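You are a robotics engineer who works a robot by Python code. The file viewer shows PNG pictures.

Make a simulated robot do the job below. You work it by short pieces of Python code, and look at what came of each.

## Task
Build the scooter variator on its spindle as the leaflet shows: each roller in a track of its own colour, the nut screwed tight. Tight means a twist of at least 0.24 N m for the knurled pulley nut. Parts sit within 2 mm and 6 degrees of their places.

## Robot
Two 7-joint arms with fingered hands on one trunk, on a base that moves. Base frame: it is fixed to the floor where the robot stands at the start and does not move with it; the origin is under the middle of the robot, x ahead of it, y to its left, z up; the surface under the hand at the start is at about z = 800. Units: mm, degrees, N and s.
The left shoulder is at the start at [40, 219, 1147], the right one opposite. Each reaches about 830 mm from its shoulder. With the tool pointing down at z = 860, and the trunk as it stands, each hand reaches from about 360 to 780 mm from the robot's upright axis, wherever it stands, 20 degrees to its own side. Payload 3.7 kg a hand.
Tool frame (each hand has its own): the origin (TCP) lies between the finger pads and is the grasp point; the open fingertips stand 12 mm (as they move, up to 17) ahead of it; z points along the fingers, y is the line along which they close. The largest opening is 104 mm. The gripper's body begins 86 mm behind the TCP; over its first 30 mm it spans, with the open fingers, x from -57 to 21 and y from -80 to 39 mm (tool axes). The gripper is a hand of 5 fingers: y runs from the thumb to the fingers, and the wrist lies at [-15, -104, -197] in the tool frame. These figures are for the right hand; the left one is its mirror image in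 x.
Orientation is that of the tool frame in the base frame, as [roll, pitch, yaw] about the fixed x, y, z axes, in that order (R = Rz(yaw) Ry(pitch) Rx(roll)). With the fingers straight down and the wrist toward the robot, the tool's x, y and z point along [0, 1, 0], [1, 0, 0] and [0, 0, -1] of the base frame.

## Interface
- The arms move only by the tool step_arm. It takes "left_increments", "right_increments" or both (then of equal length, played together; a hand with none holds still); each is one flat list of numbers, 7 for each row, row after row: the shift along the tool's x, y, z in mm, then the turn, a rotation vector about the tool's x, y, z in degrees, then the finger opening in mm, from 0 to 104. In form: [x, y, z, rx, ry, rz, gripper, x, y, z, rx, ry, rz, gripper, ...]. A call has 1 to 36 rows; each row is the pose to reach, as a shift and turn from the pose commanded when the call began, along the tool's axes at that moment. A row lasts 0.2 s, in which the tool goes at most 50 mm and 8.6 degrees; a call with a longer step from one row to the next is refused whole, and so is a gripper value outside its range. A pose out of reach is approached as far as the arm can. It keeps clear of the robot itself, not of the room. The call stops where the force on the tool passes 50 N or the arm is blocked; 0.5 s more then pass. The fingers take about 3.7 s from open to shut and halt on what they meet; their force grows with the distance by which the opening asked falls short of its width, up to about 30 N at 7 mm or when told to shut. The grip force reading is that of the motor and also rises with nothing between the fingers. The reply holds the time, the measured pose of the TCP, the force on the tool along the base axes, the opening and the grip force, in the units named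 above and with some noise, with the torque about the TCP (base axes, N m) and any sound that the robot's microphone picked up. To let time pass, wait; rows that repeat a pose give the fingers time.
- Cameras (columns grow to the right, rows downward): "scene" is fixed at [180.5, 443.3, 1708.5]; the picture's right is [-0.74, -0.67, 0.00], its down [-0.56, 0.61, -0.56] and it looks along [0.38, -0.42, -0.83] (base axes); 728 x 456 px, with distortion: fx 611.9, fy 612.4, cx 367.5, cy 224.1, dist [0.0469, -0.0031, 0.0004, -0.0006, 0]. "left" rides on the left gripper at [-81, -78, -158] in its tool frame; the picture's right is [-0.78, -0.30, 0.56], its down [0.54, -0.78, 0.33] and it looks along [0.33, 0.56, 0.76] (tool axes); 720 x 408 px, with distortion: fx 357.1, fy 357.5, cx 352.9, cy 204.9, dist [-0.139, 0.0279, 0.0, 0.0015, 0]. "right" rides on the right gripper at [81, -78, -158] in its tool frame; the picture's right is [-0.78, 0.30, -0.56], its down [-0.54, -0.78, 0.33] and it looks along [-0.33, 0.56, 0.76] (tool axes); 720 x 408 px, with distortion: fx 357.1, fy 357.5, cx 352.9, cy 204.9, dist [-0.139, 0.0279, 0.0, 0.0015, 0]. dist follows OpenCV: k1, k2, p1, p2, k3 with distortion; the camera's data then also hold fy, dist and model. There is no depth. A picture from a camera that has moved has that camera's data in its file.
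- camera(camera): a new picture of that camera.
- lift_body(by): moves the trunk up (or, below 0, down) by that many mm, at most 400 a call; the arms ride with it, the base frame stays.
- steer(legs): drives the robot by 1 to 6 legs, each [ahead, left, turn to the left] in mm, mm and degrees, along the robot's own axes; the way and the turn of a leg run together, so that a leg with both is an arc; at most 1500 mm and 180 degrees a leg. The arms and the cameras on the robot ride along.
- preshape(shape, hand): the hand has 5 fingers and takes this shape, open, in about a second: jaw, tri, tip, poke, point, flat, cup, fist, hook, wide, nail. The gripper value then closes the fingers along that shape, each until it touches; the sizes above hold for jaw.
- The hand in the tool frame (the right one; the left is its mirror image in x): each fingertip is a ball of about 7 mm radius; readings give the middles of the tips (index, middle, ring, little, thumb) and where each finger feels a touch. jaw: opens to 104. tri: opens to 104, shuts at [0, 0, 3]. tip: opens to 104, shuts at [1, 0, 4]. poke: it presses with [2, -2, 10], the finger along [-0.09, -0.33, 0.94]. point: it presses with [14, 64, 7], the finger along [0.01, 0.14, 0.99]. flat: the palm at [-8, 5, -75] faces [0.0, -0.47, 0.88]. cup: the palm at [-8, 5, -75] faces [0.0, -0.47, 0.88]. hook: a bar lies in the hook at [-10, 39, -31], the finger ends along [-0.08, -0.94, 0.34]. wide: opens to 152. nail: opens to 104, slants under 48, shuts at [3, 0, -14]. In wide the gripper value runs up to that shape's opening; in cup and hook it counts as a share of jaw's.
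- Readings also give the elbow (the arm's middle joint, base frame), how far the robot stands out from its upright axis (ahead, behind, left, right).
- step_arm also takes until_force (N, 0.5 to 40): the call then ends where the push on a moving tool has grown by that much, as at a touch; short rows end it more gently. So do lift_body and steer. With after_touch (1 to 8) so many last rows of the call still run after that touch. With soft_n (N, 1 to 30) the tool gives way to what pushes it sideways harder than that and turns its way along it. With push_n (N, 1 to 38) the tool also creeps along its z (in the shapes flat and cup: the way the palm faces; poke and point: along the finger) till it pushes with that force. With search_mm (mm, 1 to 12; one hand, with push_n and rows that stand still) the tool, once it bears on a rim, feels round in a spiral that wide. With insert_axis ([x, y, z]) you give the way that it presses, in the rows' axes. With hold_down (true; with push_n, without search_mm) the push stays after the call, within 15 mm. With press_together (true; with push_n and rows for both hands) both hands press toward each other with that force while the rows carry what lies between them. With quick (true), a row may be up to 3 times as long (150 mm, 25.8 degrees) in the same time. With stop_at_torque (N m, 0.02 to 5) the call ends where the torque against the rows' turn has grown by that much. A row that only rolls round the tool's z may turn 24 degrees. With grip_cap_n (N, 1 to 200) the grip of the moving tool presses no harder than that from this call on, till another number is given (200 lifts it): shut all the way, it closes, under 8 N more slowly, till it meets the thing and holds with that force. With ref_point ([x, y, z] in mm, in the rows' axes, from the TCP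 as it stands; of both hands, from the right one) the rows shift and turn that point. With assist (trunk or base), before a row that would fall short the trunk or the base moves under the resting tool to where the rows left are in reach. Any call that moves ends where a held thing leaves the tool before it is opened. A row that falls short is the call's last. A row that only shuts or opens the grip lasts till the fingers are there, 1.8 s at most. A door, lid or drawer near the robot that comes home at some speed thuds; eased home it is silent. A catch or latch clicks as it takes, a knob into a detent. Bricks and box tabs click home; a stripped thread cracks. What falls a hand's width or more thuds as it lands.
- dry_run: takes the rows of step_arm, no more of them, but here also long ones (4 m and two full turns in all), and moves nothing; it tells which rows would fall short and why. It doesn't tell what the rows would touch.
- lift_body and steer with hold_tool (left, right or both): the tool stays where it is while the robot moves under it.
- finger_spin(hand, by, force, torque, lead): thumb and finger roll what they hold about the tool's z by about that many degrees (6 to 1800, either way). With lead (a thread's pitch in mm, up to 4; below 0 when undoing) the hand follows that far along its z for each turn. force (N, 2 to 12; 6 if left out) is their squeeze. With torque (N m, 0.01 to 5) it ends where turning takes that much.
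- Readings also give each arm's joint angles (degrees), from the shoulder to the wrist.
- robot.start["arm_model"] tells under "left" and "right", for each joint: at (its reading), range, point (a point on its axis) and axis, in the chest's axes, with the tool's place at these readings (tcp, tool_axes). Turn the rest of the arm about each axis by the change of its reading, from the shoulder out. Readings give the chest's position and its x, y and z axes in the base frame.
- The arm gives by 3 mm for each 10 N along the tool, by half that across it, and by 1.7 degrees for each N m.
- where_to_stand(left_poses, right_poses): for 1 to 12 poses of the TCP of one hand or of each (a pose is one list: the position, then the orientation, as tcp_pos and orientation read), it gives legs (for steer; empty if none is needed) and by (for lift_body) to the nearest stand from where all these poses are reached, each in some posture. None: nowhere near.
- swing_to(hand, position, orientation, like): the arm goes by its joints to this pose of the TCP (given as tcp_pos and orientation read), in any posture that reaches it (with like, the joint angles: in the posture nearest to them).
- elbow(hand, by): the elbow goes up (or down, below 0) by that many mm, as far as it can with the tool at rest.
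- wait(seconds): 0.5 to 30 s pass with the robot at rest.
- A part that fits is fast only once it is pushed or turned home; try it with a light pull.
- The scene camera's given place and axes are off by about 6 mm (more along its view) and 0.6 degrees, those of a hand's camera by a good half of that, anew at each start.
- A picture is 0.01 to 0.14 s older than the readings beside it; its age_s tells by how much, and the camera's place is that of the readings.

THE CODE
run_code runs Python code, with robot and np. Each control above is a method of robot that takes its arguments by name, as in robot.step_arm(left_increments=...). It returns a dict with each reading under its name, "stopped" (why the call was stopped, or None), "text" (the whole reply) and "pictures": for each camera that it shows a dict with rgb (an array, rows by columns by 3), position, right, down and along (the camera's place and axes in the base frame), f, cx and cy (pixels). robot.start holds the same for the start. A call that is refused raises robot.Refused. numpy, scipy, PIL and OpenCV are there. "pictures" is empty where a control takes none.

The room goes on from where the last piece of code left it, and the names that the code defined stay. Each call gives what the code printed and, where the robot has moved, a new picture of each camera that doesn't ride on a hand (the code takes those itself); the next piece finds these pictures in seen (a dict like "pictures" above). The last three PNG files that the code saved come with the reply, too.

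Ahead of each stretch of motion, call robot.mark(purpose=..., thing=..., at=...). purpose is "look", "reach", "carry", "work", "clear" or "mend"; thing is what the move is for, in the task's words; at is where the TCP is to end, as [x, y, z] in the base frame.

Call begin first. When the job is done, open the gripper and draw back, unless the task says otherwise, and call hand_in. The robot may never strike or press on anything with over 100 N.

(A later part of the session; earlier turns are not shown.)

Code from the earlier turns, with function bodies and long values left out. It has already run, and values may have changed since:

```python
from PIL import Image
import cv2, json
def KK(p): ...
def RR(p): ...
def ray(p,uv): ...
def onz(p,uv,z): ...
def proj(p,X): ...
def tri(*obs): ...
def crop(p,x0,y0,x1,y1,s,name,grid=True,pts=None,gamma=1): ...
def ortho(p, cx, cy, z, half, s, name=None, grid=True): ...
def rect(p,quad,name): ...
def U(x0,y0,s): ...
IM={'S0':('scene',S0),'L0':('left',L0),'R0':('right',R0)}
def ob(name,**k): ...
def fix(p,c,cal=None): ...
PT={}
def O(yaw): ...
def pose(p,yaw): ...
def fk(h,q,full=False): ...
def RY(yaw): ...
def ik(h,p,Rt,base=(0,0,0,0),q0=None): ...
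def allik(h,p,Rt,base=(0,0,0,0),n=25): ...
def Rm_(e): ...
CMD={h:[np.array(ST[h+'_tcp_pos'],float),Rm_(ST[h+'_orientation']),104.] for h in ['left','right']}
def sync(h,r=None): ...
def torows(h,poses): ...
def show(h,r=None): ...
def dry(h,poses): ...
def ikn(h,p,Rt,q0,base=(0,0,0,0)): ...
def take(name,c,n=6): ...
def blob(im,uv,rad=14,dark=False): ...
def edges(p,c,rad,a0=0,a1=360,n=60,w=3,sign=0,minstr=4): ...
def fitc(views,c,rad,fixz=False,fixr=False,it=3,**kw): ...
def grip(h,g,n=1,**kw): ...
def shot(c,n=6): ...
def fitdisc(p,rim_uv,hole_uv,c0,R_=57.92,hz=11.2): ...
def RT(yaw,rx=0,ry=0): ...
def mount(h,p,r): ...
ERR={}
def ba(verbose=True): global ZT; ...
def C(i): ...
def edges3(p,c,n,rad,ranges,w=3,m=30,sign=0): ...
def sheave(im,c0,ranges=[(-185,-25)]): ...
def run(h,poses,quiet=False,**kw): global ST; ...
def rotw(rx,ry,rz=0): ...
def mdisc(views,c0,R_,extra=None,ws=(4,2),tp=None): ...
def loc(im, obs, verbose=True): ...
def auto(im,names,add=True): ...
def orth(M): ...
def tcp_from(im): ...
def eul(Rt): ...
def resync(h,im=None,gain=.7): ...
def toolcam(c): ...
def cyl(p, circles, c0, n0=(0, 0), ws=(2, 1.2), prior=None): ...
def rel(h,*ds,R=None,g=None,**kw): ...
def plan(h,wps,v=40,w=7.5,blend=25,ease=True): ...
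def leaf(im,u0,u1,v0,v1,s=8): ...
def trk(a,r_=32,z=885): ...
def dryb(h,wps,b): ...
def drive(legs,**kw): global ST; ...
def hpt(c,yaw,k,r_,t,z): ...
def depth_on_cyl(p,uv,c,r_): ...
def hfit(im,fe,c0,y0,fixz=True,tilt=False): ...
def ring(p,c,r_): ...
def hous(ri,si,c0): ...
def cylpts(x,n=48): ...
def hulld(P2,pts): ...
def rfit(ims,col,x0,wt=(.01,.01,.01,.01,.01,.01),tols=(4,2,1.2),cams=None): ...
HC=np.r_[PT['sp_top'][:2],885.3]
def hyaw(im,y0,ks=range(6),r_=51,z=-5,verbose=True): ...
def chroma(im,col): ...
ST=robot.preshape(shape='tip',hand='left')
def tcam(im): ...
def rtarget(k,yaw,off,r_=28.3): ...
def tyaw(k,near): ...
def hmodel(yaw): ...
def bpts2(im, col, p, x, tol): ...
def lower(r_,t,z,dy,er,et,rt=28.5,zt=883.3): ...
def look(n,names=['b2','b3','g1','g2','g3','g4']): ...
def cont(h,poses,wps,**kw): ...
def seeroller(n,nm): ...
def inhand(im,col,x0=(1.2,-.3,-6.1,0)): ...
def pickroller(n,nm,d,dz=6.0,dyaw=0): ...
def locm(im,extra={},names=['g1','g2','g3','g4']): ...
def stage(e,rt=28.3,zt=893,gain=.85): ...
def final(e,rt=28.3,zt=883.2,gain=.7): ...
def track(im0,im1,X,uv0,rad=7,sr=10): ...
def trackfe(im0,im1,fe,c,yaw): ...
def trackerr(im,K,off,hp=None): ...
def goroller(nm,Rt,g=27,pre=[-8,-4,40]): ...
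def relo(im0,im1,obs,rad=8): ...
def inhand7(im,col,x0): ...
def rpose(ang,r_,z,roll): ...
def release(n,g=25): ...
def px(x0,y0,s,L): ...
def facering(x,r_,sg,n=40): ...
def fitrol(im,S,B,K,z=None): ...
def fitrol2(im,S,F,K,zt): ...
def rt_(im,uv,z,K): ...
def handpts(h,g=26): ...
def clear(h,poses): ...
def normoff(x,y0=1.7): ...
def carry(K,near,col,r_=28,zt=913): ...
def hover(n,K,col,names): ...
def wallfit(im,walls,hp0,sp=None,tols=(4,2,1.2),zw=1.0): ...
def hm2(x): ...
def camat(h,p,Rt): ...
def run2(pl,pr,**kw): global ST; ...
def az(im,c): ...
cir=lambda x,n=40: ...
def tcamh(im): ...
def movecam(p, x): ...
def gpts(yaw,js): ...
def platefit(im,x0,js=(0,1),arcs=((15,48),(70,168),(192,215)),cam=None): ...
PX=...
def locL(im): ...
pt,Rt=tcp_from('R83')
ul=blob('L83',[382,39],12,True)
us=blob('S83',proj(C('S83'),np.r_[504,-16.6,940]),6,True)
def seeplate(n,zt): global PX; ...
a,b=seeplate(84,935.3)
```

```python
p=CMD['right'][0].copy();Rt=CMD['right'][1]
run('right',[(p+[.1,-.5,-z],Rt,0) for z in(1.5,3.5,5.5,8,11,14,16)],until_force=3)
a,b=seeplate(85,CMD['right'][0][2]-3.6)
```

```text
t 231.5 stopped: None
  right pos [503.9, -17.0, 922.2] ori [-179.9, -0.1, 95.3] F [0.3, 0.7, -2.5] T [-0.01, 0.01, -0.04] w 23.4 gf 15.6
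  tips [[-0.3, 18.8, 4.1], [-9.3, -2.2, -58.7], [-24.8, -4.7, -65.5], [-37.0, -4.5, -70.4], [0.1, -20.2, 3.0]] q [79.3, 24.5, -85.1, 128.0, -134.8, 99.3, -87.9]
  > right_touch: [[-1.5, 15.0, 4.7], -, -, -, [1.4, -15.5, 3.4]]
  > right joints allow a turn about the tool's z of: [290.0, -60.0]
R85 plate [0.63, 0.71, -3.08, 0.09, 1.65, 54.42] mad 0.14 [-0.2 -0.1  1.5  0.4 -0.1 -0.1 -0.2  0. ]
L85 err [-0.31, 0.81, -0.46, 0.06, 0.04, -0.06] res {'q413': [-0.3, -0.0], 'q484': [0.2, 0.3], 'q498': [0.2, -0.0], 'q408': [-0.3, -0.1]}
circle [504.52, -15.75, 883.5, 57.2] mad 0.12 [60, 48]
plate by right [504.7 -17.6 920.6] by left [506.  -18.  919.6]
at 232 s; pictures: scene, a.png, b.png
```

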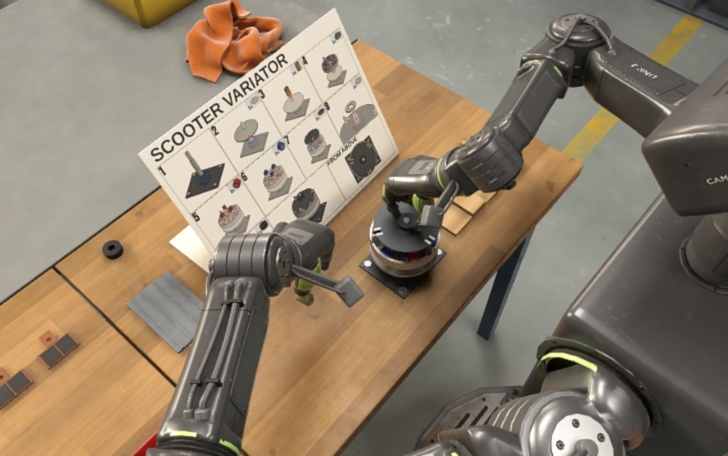

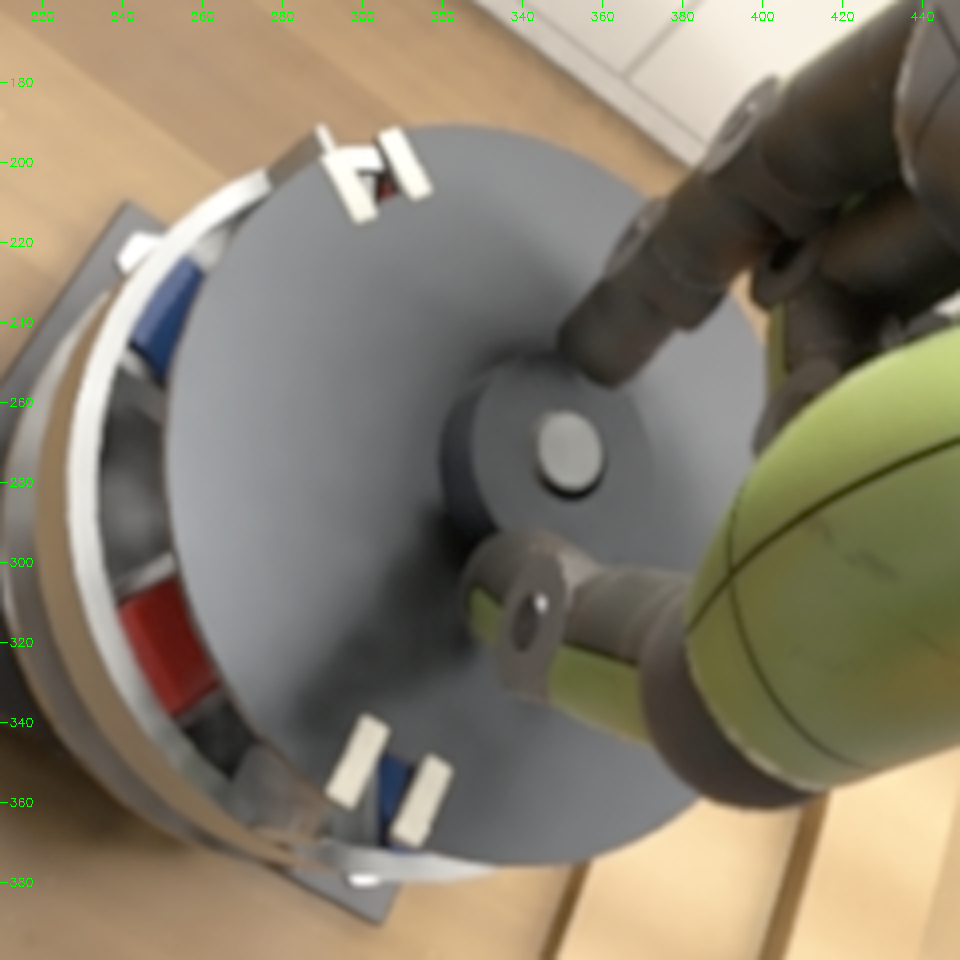

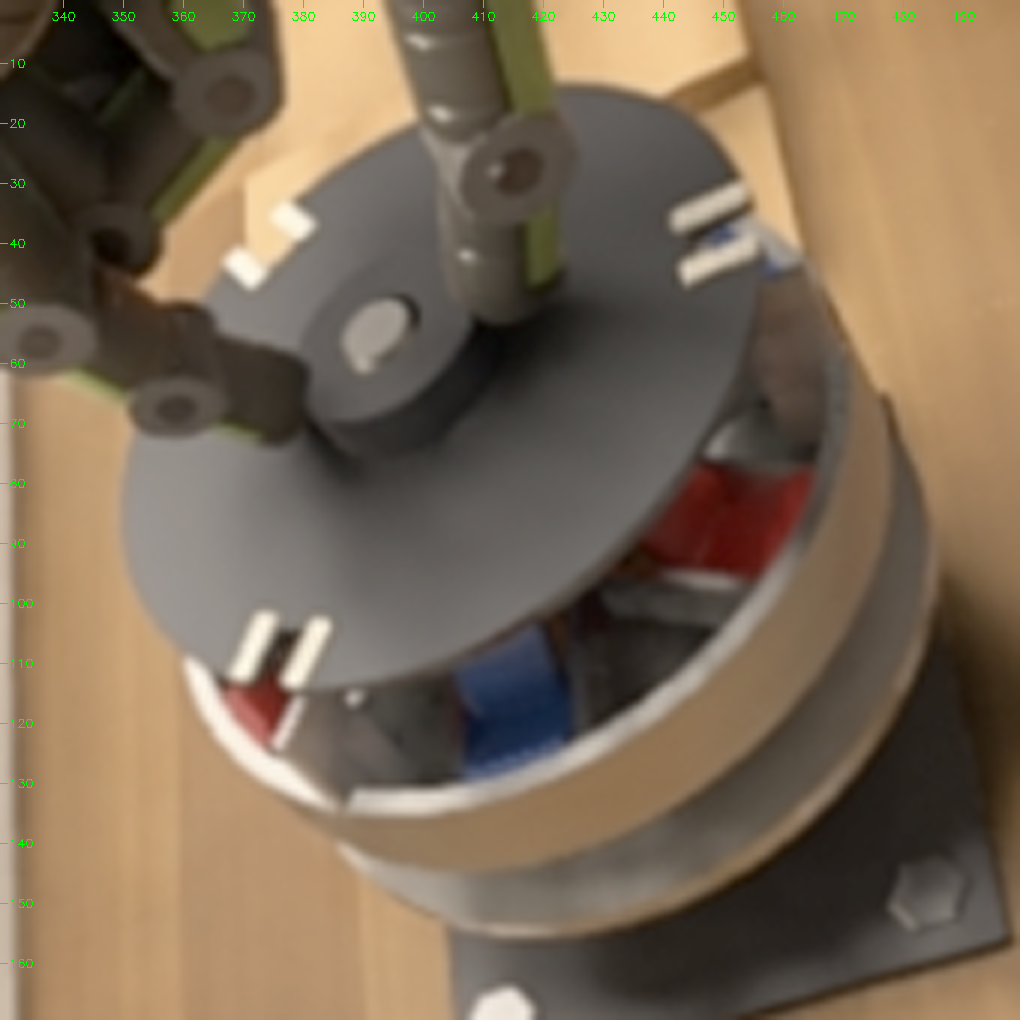

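```python
def ang(im,uv,z,c=HC): q=onz(C(im),uv,z)-c;return round(float(np.degrees(np.arctan2(q[1],q[0]))),1),round(float(np.hypot(*q[:2])),1)
for z in(901,903): print('fins L',z,[ang('L85',u,z) for u in px(330,0,6,[(279,744),(297,706)])],[ang('L83',u,z) for u in px(320,0,5,[(655,248),(718,222)])])
print('notch L',[ang('L85',u,911.5) for u in px(330,0,6,[(281,651),(713,233),(270,245)])])
pt,Rt=tcp_from('R85');cs=onz(C('R85'),px(210,160,4,[(570,450)])[0],920.7);print(cs)
print('R fin',[ang('R85',u,903,cs) for u in px(210,160,4,[(321,128),(329,146)])],'notch',[ang('R85',u,911.8,cs) for u in px(210,160,4,[(377,175),(391,781)])])
a1=ang('L85',px(330,0,6,[(288,725)])[0],903)[0];a2=ang('L85',px(330,0,6,[(281,651)])[0],911.5)[0]
if abs(a1-a2)<1.3:
    p=CMD['right'][0].copy();Rt=CMD['right'][1]
    run('right',[(p+[.2,.3,-z],Rt,0) for z in(2.5,5,7.5,10,12.5,15,17,19)],until_force=4)
    take('R86','right');take('L86','left');crop(IM['R86'][1],210,160,450,400,4,'a.png',gamma=.7);crop(IM['L86'][1],330,0,500,170,6,'b.png',gamma=.7)
```

```text
fins L 901 [(59.3, 56.6), (59.2, 50.2)] [(179.9, 45.1), (179.9, 56.2)]
fins L 903 [(61.1, 57.4), (61.2, 51.1)] [(177.3, 45.6), (177.8, 56.6)]
notch L [(61.9, 47.1), (-178.7, 47.5), (-61.0, 45.9)]
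[505.  -16.8 920.7]
R fin [(60.8, 57.3), (61.0, 54.4)] notch [(61.9, 46.4), (-179.5, 48.1)]
t 233.9 stopped: stopped in row 8 (right hand): the force on the tool changed by as much as was asked; the commanded pose now lies on the row's line, as far along as the tool got
  right pos [503.2, -17.3, 905.7] ori [-179.9, -0.1, 95.3] F [0.6, -1.7, 0.0] T [-0.06, 0.01, -0.04] w 24.0 gf 16.1
  tips [[0.3, 17.8, 4.0], [-9.3, -2.2, -58.7], [-24.8, -4.7, -65.5], [-37.0, -4.5, -70.4], [0.1, -20.2, 3.0]] q [77.7, 24.4, -87.3, 127.5, -137.5, 98.0, -87.3]
  > right_touch: [[-1.1, 15.3, 3.0], -, -, -, [1.2, -14.8, 2.9]]
  > right joints allow a turn about the tool's z of: [280.0, -60.0]
  > stopped in row 8 (right hand): the force on the tool changed by as much as was asked; the commanded pose now lies on the row's line, as far along as the tool got
at 234 s; pictures: scene, a.png, b.png
```

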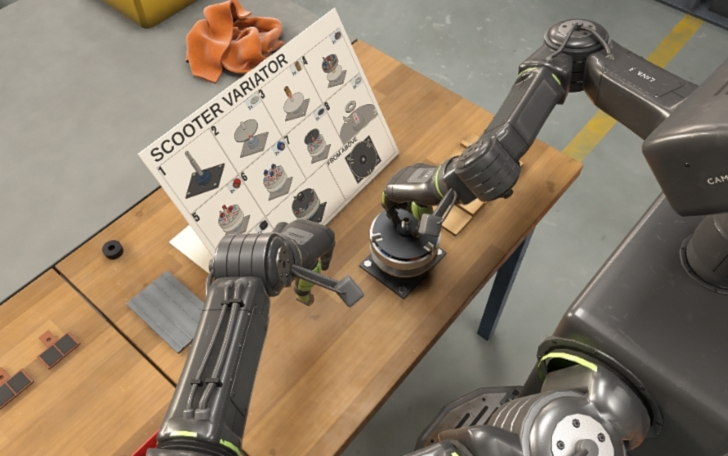

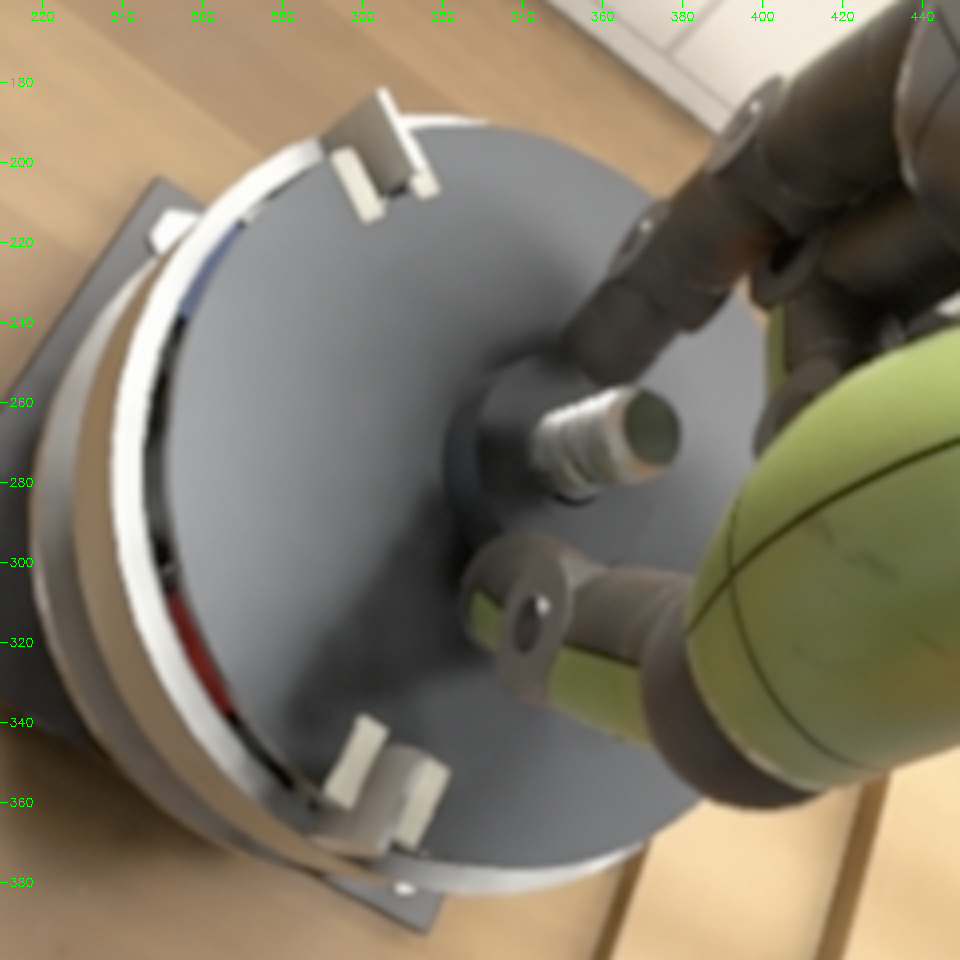

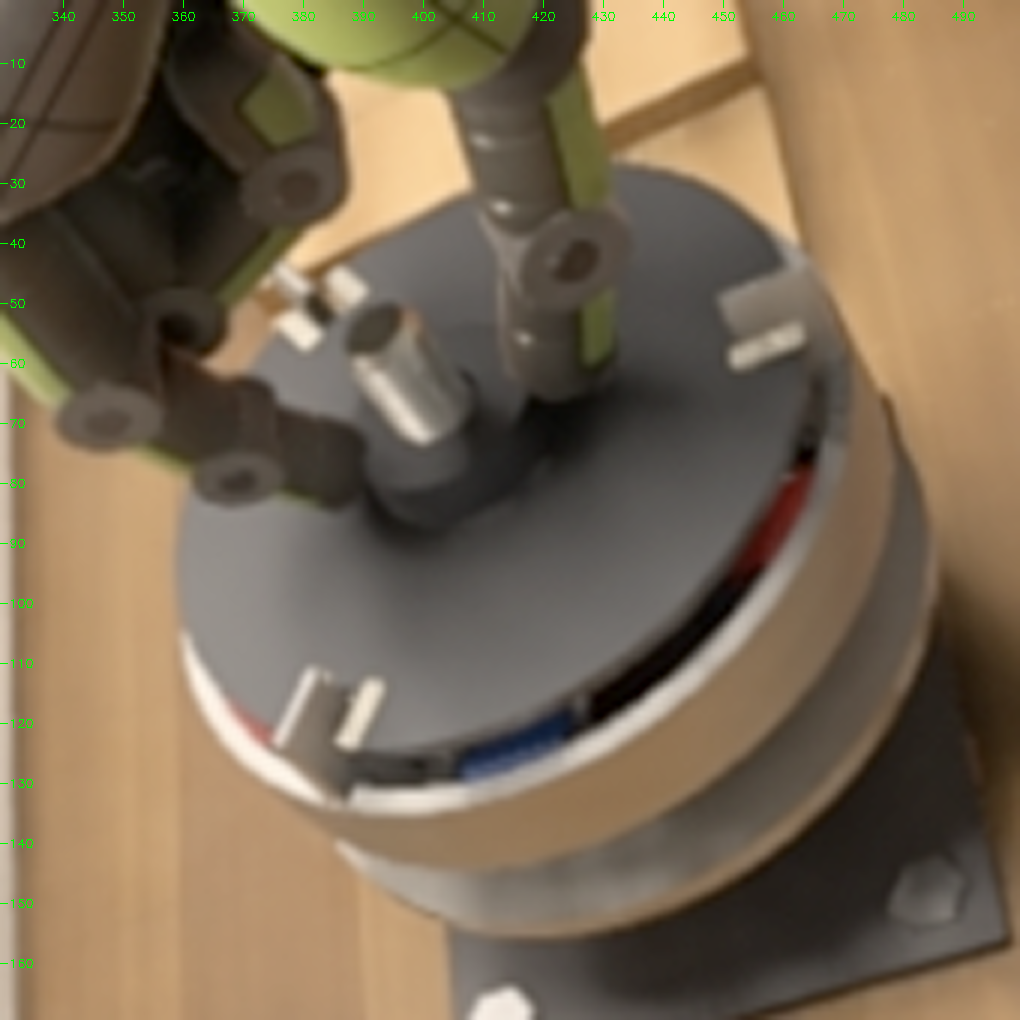

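```python
robot.mark(purpose='clear',thing='ramp plate',at=[505,-17,945])
grip('right',40)
take('L87','left');locL('L87');take('R87','right')
xl=platefit('L87',[505,-16.6,903.5,0,0,60],js=(),arcs=((-45,20),(200,280)),cam=C('L87')) if 0 else None
xd,_=fitc([(C('L87'),-45,15),(C('L87'),200,235)],[505,-16.6,894],52.93,fixr=True,fixz=True,w=2)
print(pt,tcp_from('R87')[0])
V=['R78','L60','L59'];c=PT['washer']
xw,_=fitc([(C(i),0,360) for i in V],c,6.5,w=2);xo,_=fitc([(C(i),az(i,c)+80,az(i,c)+280) for i in V],c,14.5,w=2);xb,_=fitc([(C(i),az(i,c)-80,az(i,c)+80) for i in V],c-[0,0,2],14.5,w=2)
a=crop(IM['R78'][1],160,215,310,365,6,None,gamma=1.3,pts=proj(C('R78'),np.r_[cir(xw),cir(xo)]));b=crop(IM['L59'][1],335,25,395,85,15,None,gamma=1.3)
Image.fromarray(np.hstack([a,b])).save('a.png');crop(IM['L87'][1],330,0,500,170,6,'b.png',gamma=.7,pts=proj(C('L87'),np.r_[cir([505,-16.6,894,52.93],90),cir([505,-16.6,903.4,15])]))
for y in (0,15,30,120): print(y,robot.dry_run(right_increments=torows('right',plan('right',[([505,-17,945],None,None),([550,-270,900],y,None),([556,-293,822],y,None)])))['text'][:200])
```

```text
t 235.2 stopped: None
  right pos [503.1, -16.9, 905.8] ori [-179.9, -0.1, 95.3] F [-0.4, -0.7, 0.5] T [-0.01, -0.03, 0.02] w 42.8 gf 8.1
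  tips [[-0.1, 29.0, 4.1], [-9.1, -4.2, -48.1], [-25.1, -7.3, -57.5], [-35.9, -9.5, -63.0], [0.6, -28.6, 2.9]] q [77.7, 24.4, -87.3, 127.5, -137.5, 98.0, -87.4]
  > left_mean force: [-0.1, 0.08, 0.01]
  > right_mean force: [0.02, -0.34, 0.58]
  > right joints allow a turn about the tool's z of: [280.0, -60.0]
L87 err [-0.36, 0.81, -0.57, 0.06, 0.05, -0.06] res {'q413': [-0.3, -0.0], 'q484': [0.4, 0.3], 'q498': [0.2, -0.1], 'q408': [-0.4, -0.1]}
circle [504.1, -16.31, 894.0, 52.93] mad 0.10 [54, 55]
[503.2 -17.2 923.7] [503.5 -14.9 906.1]
circle [556.45, -293.69, 820.42, 6.21] mad 0.08 [60, 60, 60]
circle [556.75, -293.7, 820.39, 14.11] mad 0.09 [60, 60, 60]
circle [556.25, -293.24, 818.92, 13.51] mad 0.17 [60, 60, 60]
0 every row is in reach
right fingertips at the last pose, as now bent (base frame): [[556.0, -321.0, 817.0], [547.0, -288.0, 869.0], [531.0, -286.0, 879.0], [520.0, -284.0, 884.0], [556.0, -263.0, 818.
15 every row is in reach
right fingertips at the last pose, as now bent (base frame): [[564.0, -320.0, 817.0], [546.0, -291.0, 869.0], [530.0, -292.0, 879.0], [519.0, -293.0, 884.0], [548.0, -264.0, 818.
30 every row is in reach
right fingertips at the last pose, as now bent (base frame): [[571.0, -317.0, 817.0], [546.0, -294.0, 869.0], [531.0, -299.0, 879.0], [521.0, -303.0, 884.0], [541.0, -267.0, 818.
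120 every row is in reach
right fingertips at the last pose, as now bent (base frame): [[581.0, -277.0, 817.0], [557.0, -302.0, 869.0], [563.0, -318.0, 879.0], [567.0, -328.0, 884.0], [531.0, -307.0, 818.
at 235 s; pictures: scene, a.png, b.png
```

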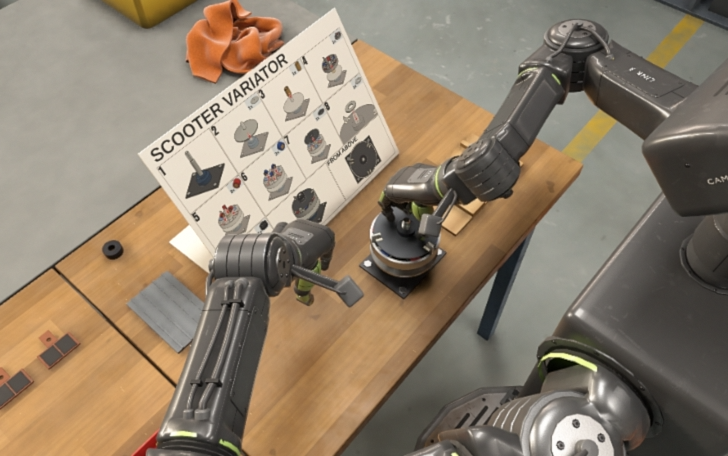

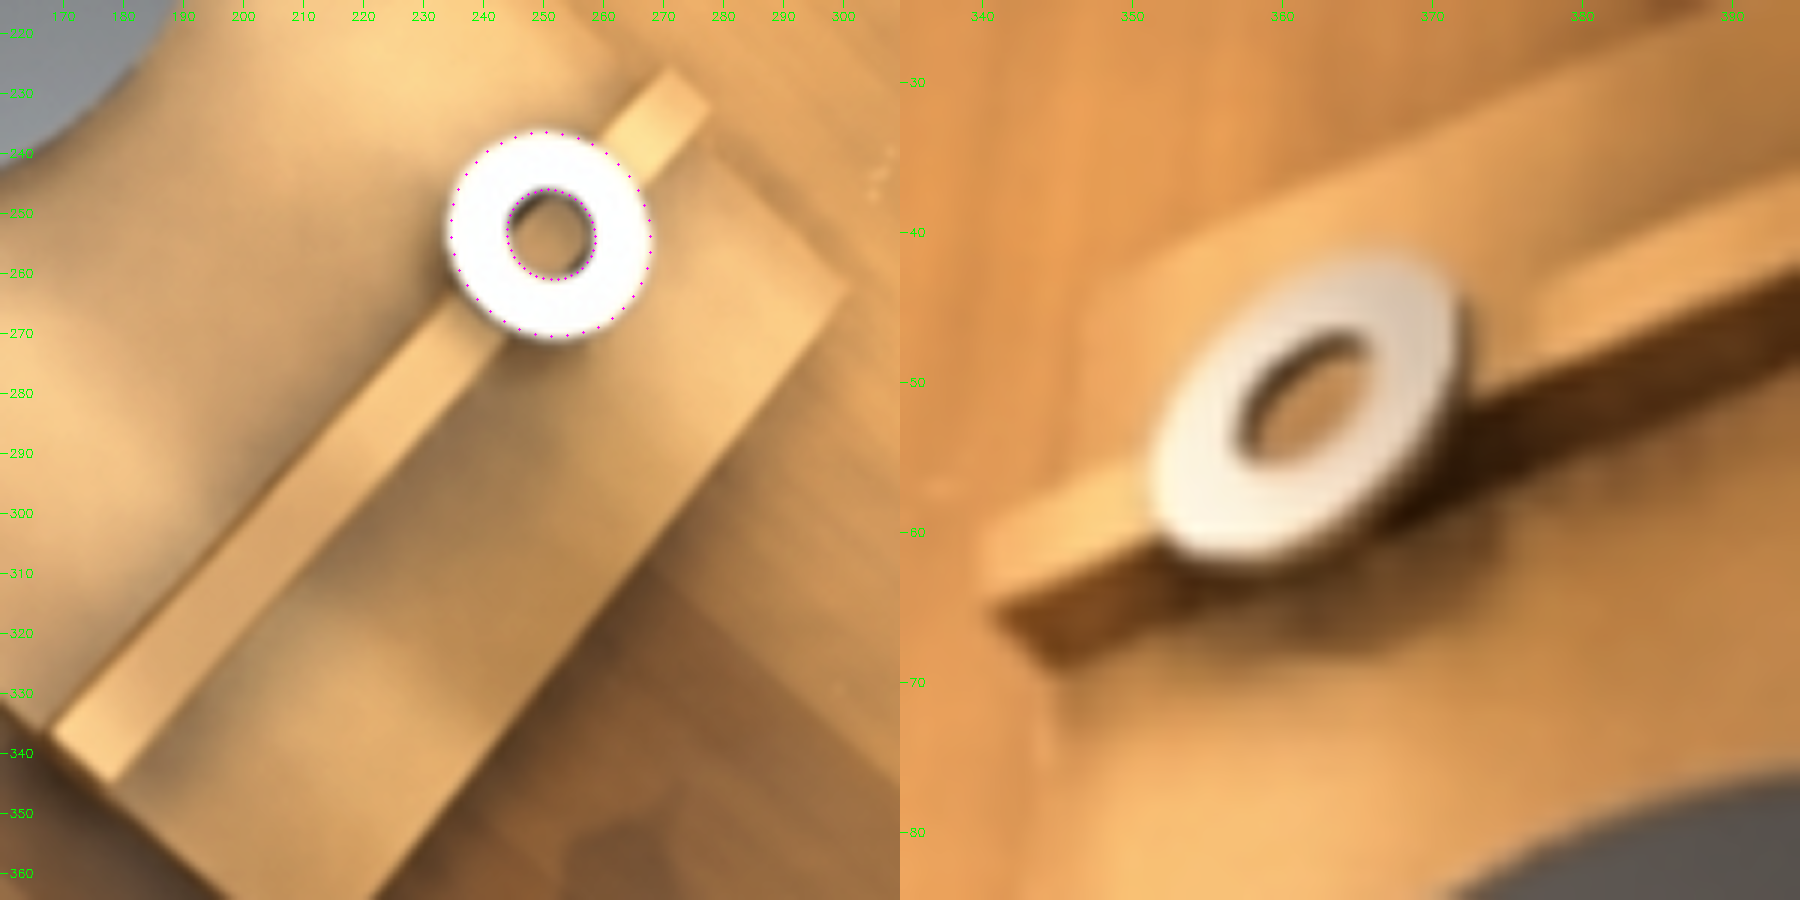

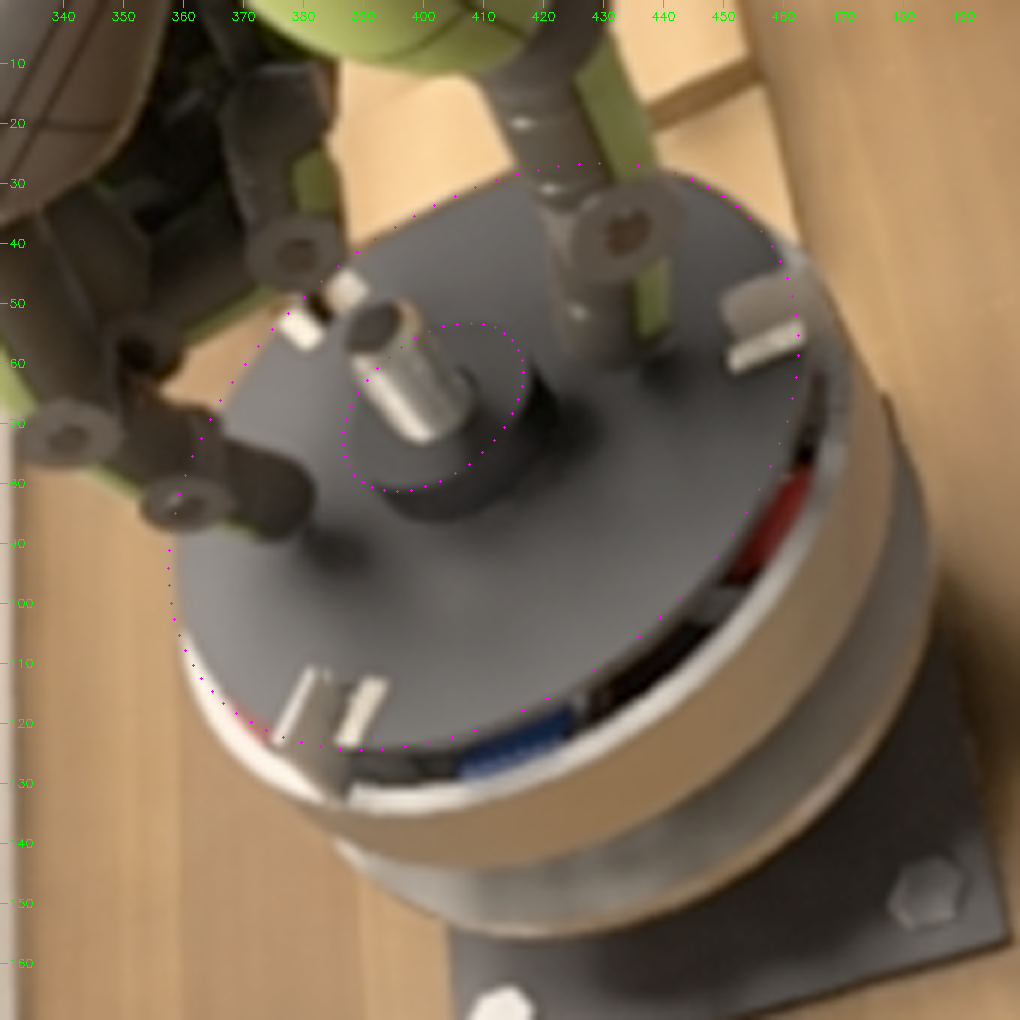

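```python
PT['washer']=np.array([556.5,-293.7,820.4]);A=onz(C('R78'),px(160,215,6,[(50,735),(668,66),(110,782),(712,106)]),818);print(A)
Rt=RY(25);tg=np.r_[PT['washer'][:2],840]-1.2*Rt[:,1]-.3*Rt[:,0];p=CMD['right'][0]
ps=plan('right',[(np.r_[p[:2],948],None,None),([522,-110,945],70,None),(tg+[-3,12,35],28,None),(tg,25,None)],v=38,w=8,blend=22)
t=robot.dry_run(right_increments=torows('right',ps))['text'];print(min(clear('right',ps)),[np.round(q[0]) for q in ps[:5]])
if 'every row' in t:
    robot.mark(purpose='reach',thing='washer',at=[556,-293,823]);run('right',ps)
    im='R88';take(im,'right');xw,_=fitc([(C(im),0,360)],PT['washer'],6.3,fixz=True,w=4,sign=1);xo,_=fitc([(C(im),-40,100),(C(im),160,270)],xw[:3],14.1,fixz=True,w=2,sign=-1)
    pt,Rt=tcp_from(im);print(pt,CMD['right'][0],Rt.T@(xw[:3]-pt),Rt.T@(xo[:3]-pt));crop(IM[im][1],270,205,400,335,8,'a.png',pts=proj(C(im),np.r_[cir(xw),cir(xo)]))
```

```text
[[ 469.1 -291.4  818. ]
 [ 588.3 -289.2  818. ]
 [ 469.7 -300.2  818. ]
 [ 588.8 -297.8  818. ]]
(138, 4) [array([506., -16., 918.]), array([506., -19., 942.]), array([510., -42., 947.]), array([515., -70., 946.]), array([520., -98., 945.])]
t 235.9 stopped: stopped in row 2 (right hand): the held thing left the tool; the commanded pose is now the measured one
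  right pos [503.4, -18.4, 924.5] ori [-179.9, -0.1, 95.3] F [-0.7, -0.3, 0.4] T [-0.01, 0.02, 0.0] w 38.8 gf 0.1
  tips [[0.2, 28.4, 3.8], [-9.1, -4.2, -48.1], [-25.2, -7.5, -56.4], [-36.3, -7.8, -62.0], [-0.4, -28.4, 2.5]] q [79.6, 24.4, -85.1, 128.1, -134.4, 99.4, -87.7]
  > right joints allow a turn about the tool's z of: [290.0, -60.0]
  > stopped in row 2 (right hand): the held thing left the tool; the commanded pose is now the measured one
circle [555.18, -295.28, 820.4, 6.44] mad 0.16 [40]
circle [555.68, -292.52, 820.4, 13.01] mad 0.22 [60, 37]
[501.2 -17.5 925.3] [503.4 -18.4 924.5] [-281.7   27.5  104.7] [-279.    28.2  104.7]
at 236 s; pictures: scene, a.png
```

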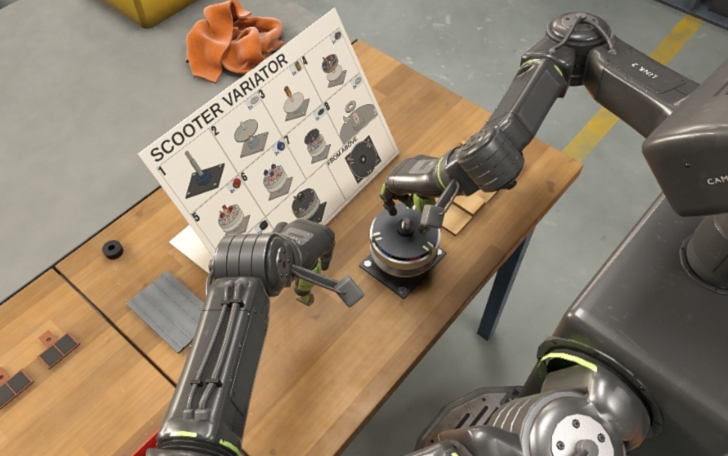

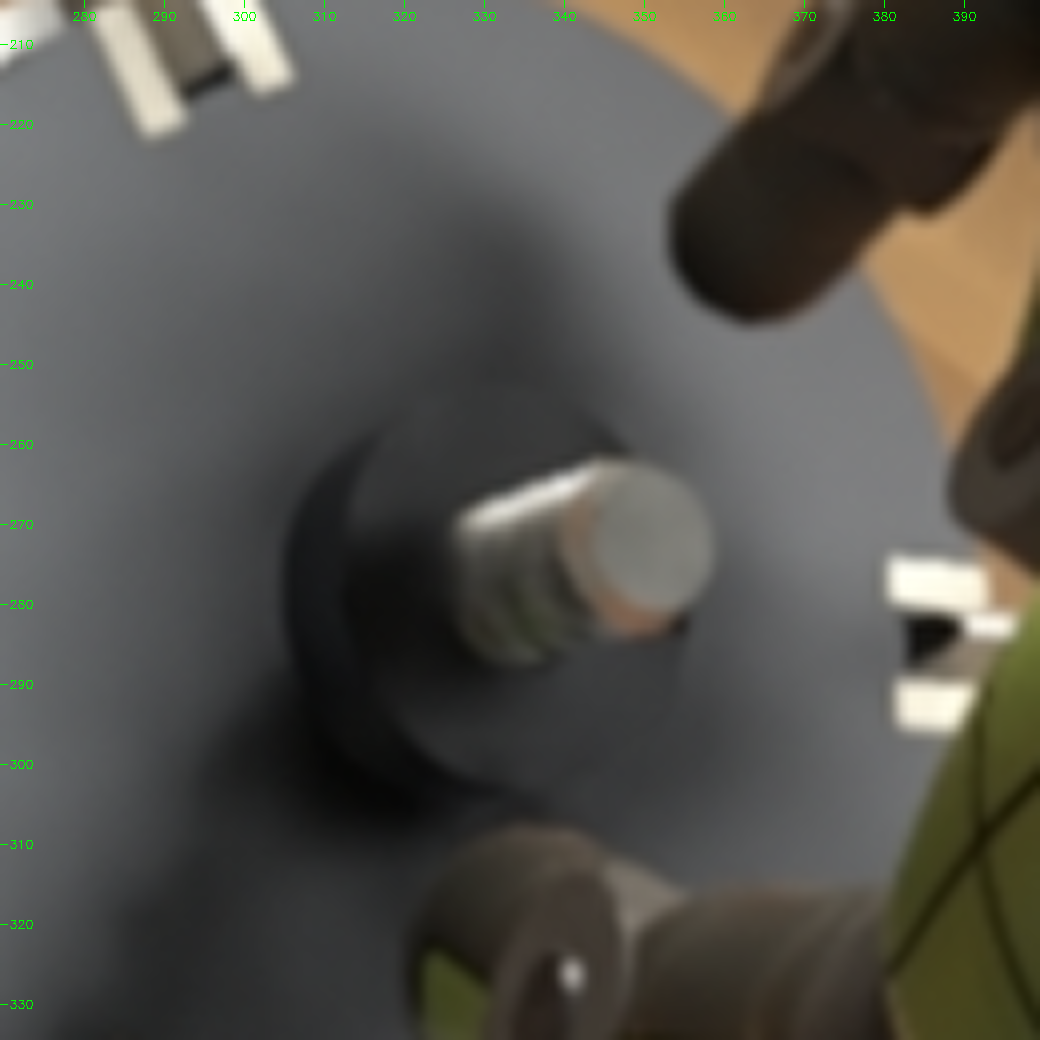

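```python
CMD['right'][2]=40
Rt=RY(22);tg=np.r_[PT['washer'][:2],840]-1.2*Rt[:,1]-.3*Rt[:,0];p=CMD['right'][0]
ps=plan('right',[(np.r_[p[:2],946],None,None),([522,-110,943],70,None),(tg+[-3,12,35],25,None),(tg,22,None)],v=38,w=8,blend=22)
t=robot.dry_run(right_increments=torows('right',ps))['text'];print(min(clear('right',ps)),[np.round(q[0]) for q in ps[:5]])
def seewasher(im):
    take(im,'right');xw,_=fitc([(C(im),0,360)],PT['washer'],6.3,fixz=True,w=4,sign=1);xo,_=fitc([(C(im),-40,70),(C(im),160,250)],xw[:3],14.1,fixz=True,w=2,sign=-1)
    pt,Rt=tcp_from(im);print(pt,CMD['right'][0],Rt.T@(xw[:3]-pt),Rt.T@(xo[:3]-pt));crop(IM[im][1],280,210,410,340,8,'a.png',pts=proj(C(im),np.r_[cir(xw),cir(xo)]));return Rt.T@((xw[:3]+xo[:3])/2-pt)
if 'every row' in t:
    run('right',ps);dw=seewasher('R89')
```

```text
(133, 13) [array([504., -19., 936.]), array([506., -32., 945.]), array([511., -58., 945.]), array([517., -85., 944.]), array([ 522., -112.,  941.])]
t 239.7 stopped: None
  right pos [555.4, -292.9, 840.0] ori [-179.9, -0.3, 22.3] F [0.3, -0.1, 0.2] T [0.01, -0.03, -0.01] w 40.5 gf 0.0
  tips [[-0.7, 26.8, 4.0], [-9.1, -3.8, -46.8], [-24.5, -7.0, -55.6], [-36.3, -7.8, -62.0], [0.0, -29.2, 2.9]] q [85.2, 50.4, -104.9, 114.5, -127.2, 100.5, -45.0]
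  > right joints allow a turn about the tool's z of: [250.0, -100.0]
circle [555.81, -292.66, 820.4, 6.48] mad 0.06 [60]
circle [556.25, -291.6, 820.4, 14.06] mad 0.11 [46, 33]
[ 556.1 -290.8  839.5] [ 555.8 -292.7  840. ] [-1.1  1.7 19.1] [-0.3  0.9 19.1]
at 240 s; pictures: scene, a.png
```

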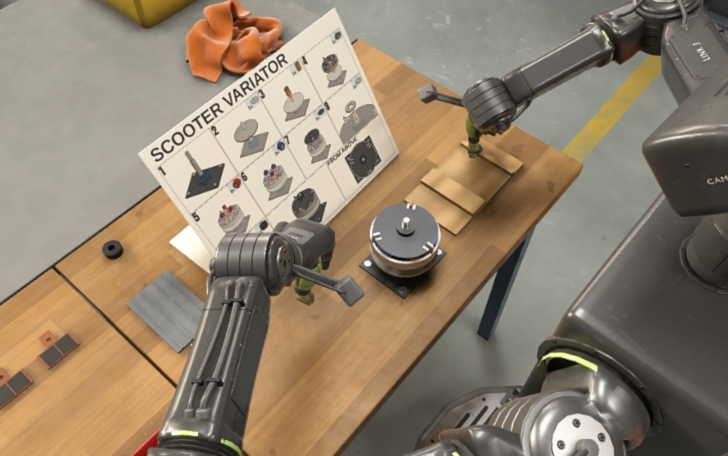

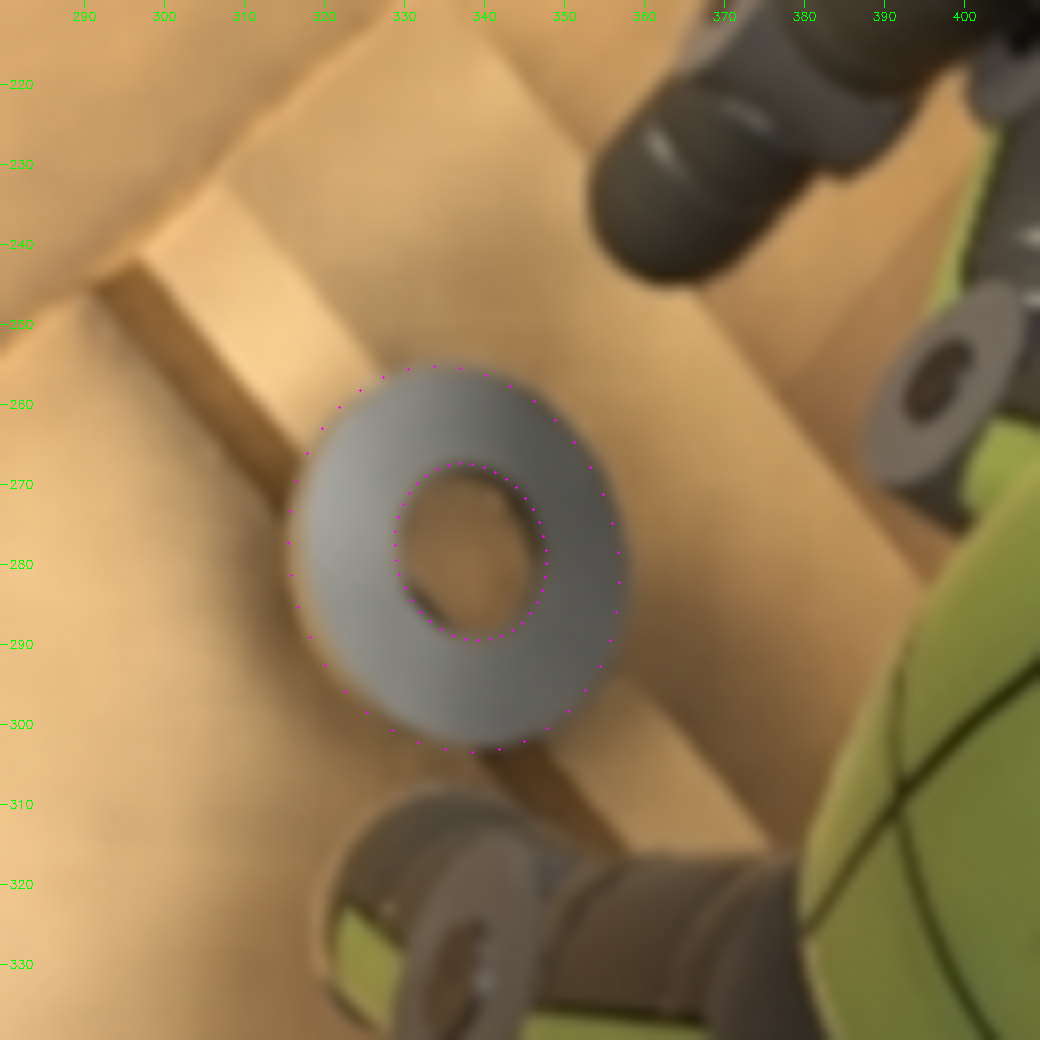

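```python
Rt=CMD['right'][1];d=Rt@[-1.1,.6,0]
run('right',rel('right',d+[0,0,-6],d+[0,0,-17.3],v=4.5,blend=0,ease=False),until_force=2.5)
dw=seewasher('R90')
```

```text
t 240.8 stopped: None
  right pos [554.2, -291.8, 822.2] ori [-179.8, -0.3, 22.3] F [0.1, -0.1, -0.6] T [0.03, 0.0, 0.01] w 40.5 gf 0.1
  tips [[-0.7, 26.8, 4.0], [-9.1, -3.8, -46.8], [-24.5, -7.0, -55.6], [-36.3, -7.8, -62.0], [0.0, -29.2, 2.9]] q [83.3, 49.8, -105.8, 113.6, -128.9, 99.1, -44.0]
  > right joints allow a turn about the tool's z of: [250.0, -100.0]
circle [555.01, -294.6, 820.4, 6.34] mad 0.08 [50]
circle [555.38, -293.49, 820.4, 14.28] mad 0.18 [54, 34]
[ 553.9 -292.2  823.2] [ 555.  -293.7  822.7] [0.1 2.6 2.8] [0.9 1.7 2.8]
at 241 s; pictures: scene, a.png
```

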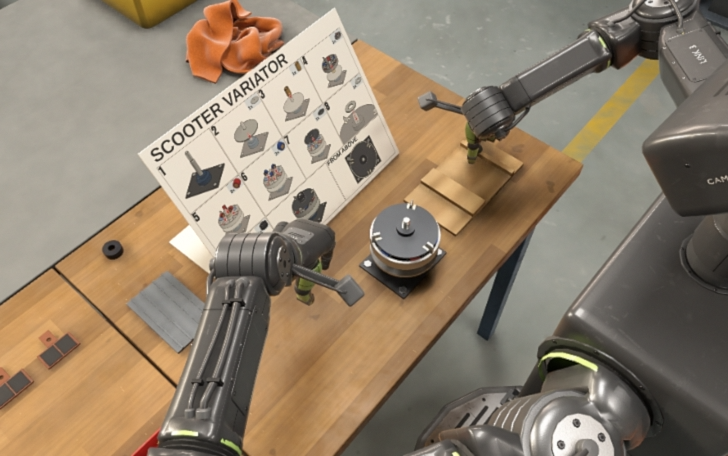

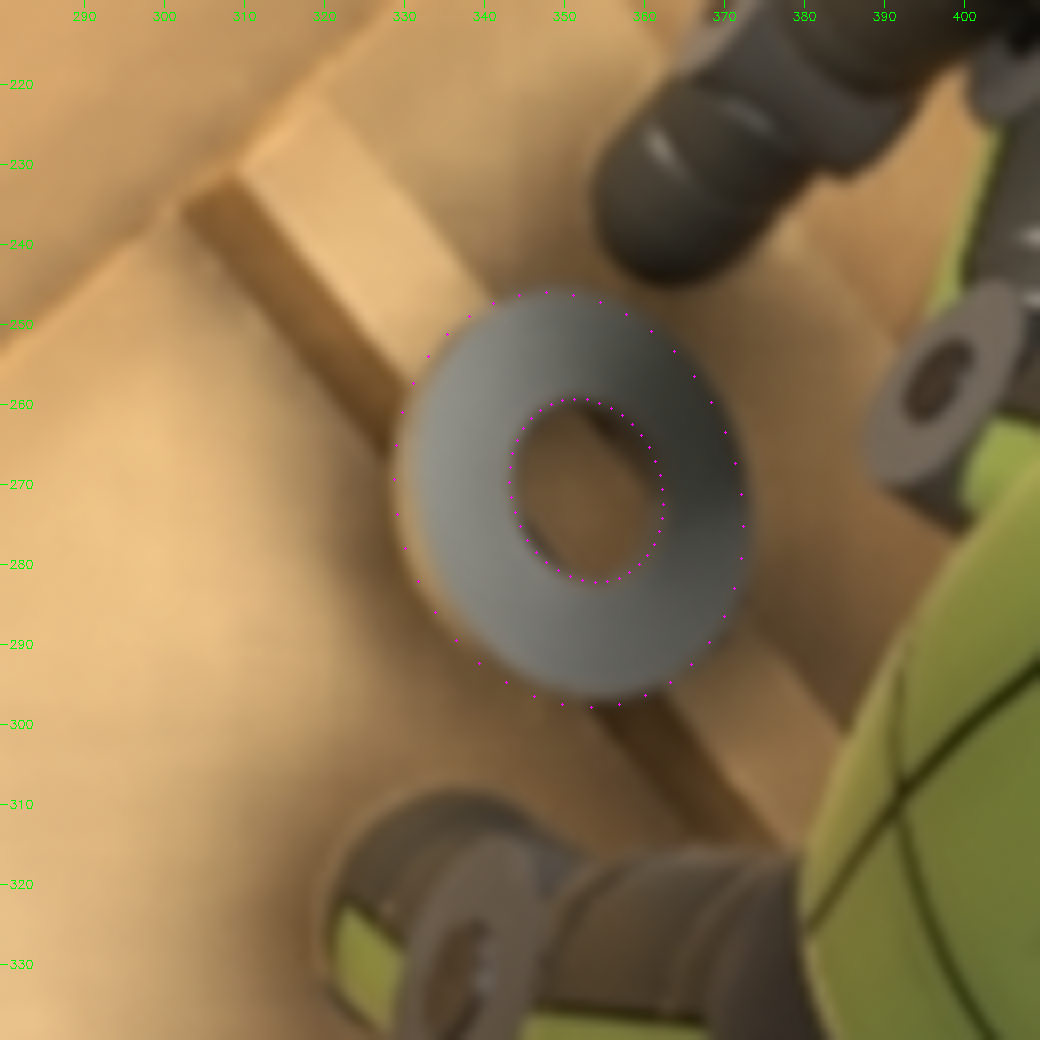

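```python
p=CMD['right'][0].copy();Rt=CMD['right'][1];q=p+Rt@[0,1.2,0]
run('right',[(q,Rt,40)]+[(q,Rt,0)]*2,grip_cap_n=6)
dw=seewasher('R91')
```

```text
t 242.6 stopped: None
  right pos [554.5, -292.5, 821.4] ori [-179.9, -0.3, 22.3] F [0.3, 0.1, -0.4] T [0.01, -0.01, 0.01] w 19.7 gf 6.4
  tips [[-0.6, 16.6, 4.4], [-8.2, -4.3, -53.0], [-24.4, -7.6, -60.8], [-33.9, -8.4, -66.7], [0.3, -22.1, 2.8]] q [83.3, 50.0, -105.8, 113.5, -129.0, 99.0, -44.1]
  > left_mean force: [0.39, -0.18, -0.23]
  > right_mean force: [-0.39, -0.05, -0.22]
  > right_touch: [[-0.6, 12.0, 3.7], -, -, -, [0.6, -14.4, 3.3]]
  > right joints allow a turn about the tool's z of: [250.0, -100.0]
circle [553.99, -292.82, 820.4, 6.4] mad 0.05 [59]
circle [554.37, -291.56, 820.4, 14.32] mad 0.13 [49, 49]
[ 554.5 -293.1  823.6] [ 555.4 -294.8  822.7] [-0.3 -0.4  3.2] [ 0.5 -1.5  3.2]
at 243 s; pictures: scene, a.png
```

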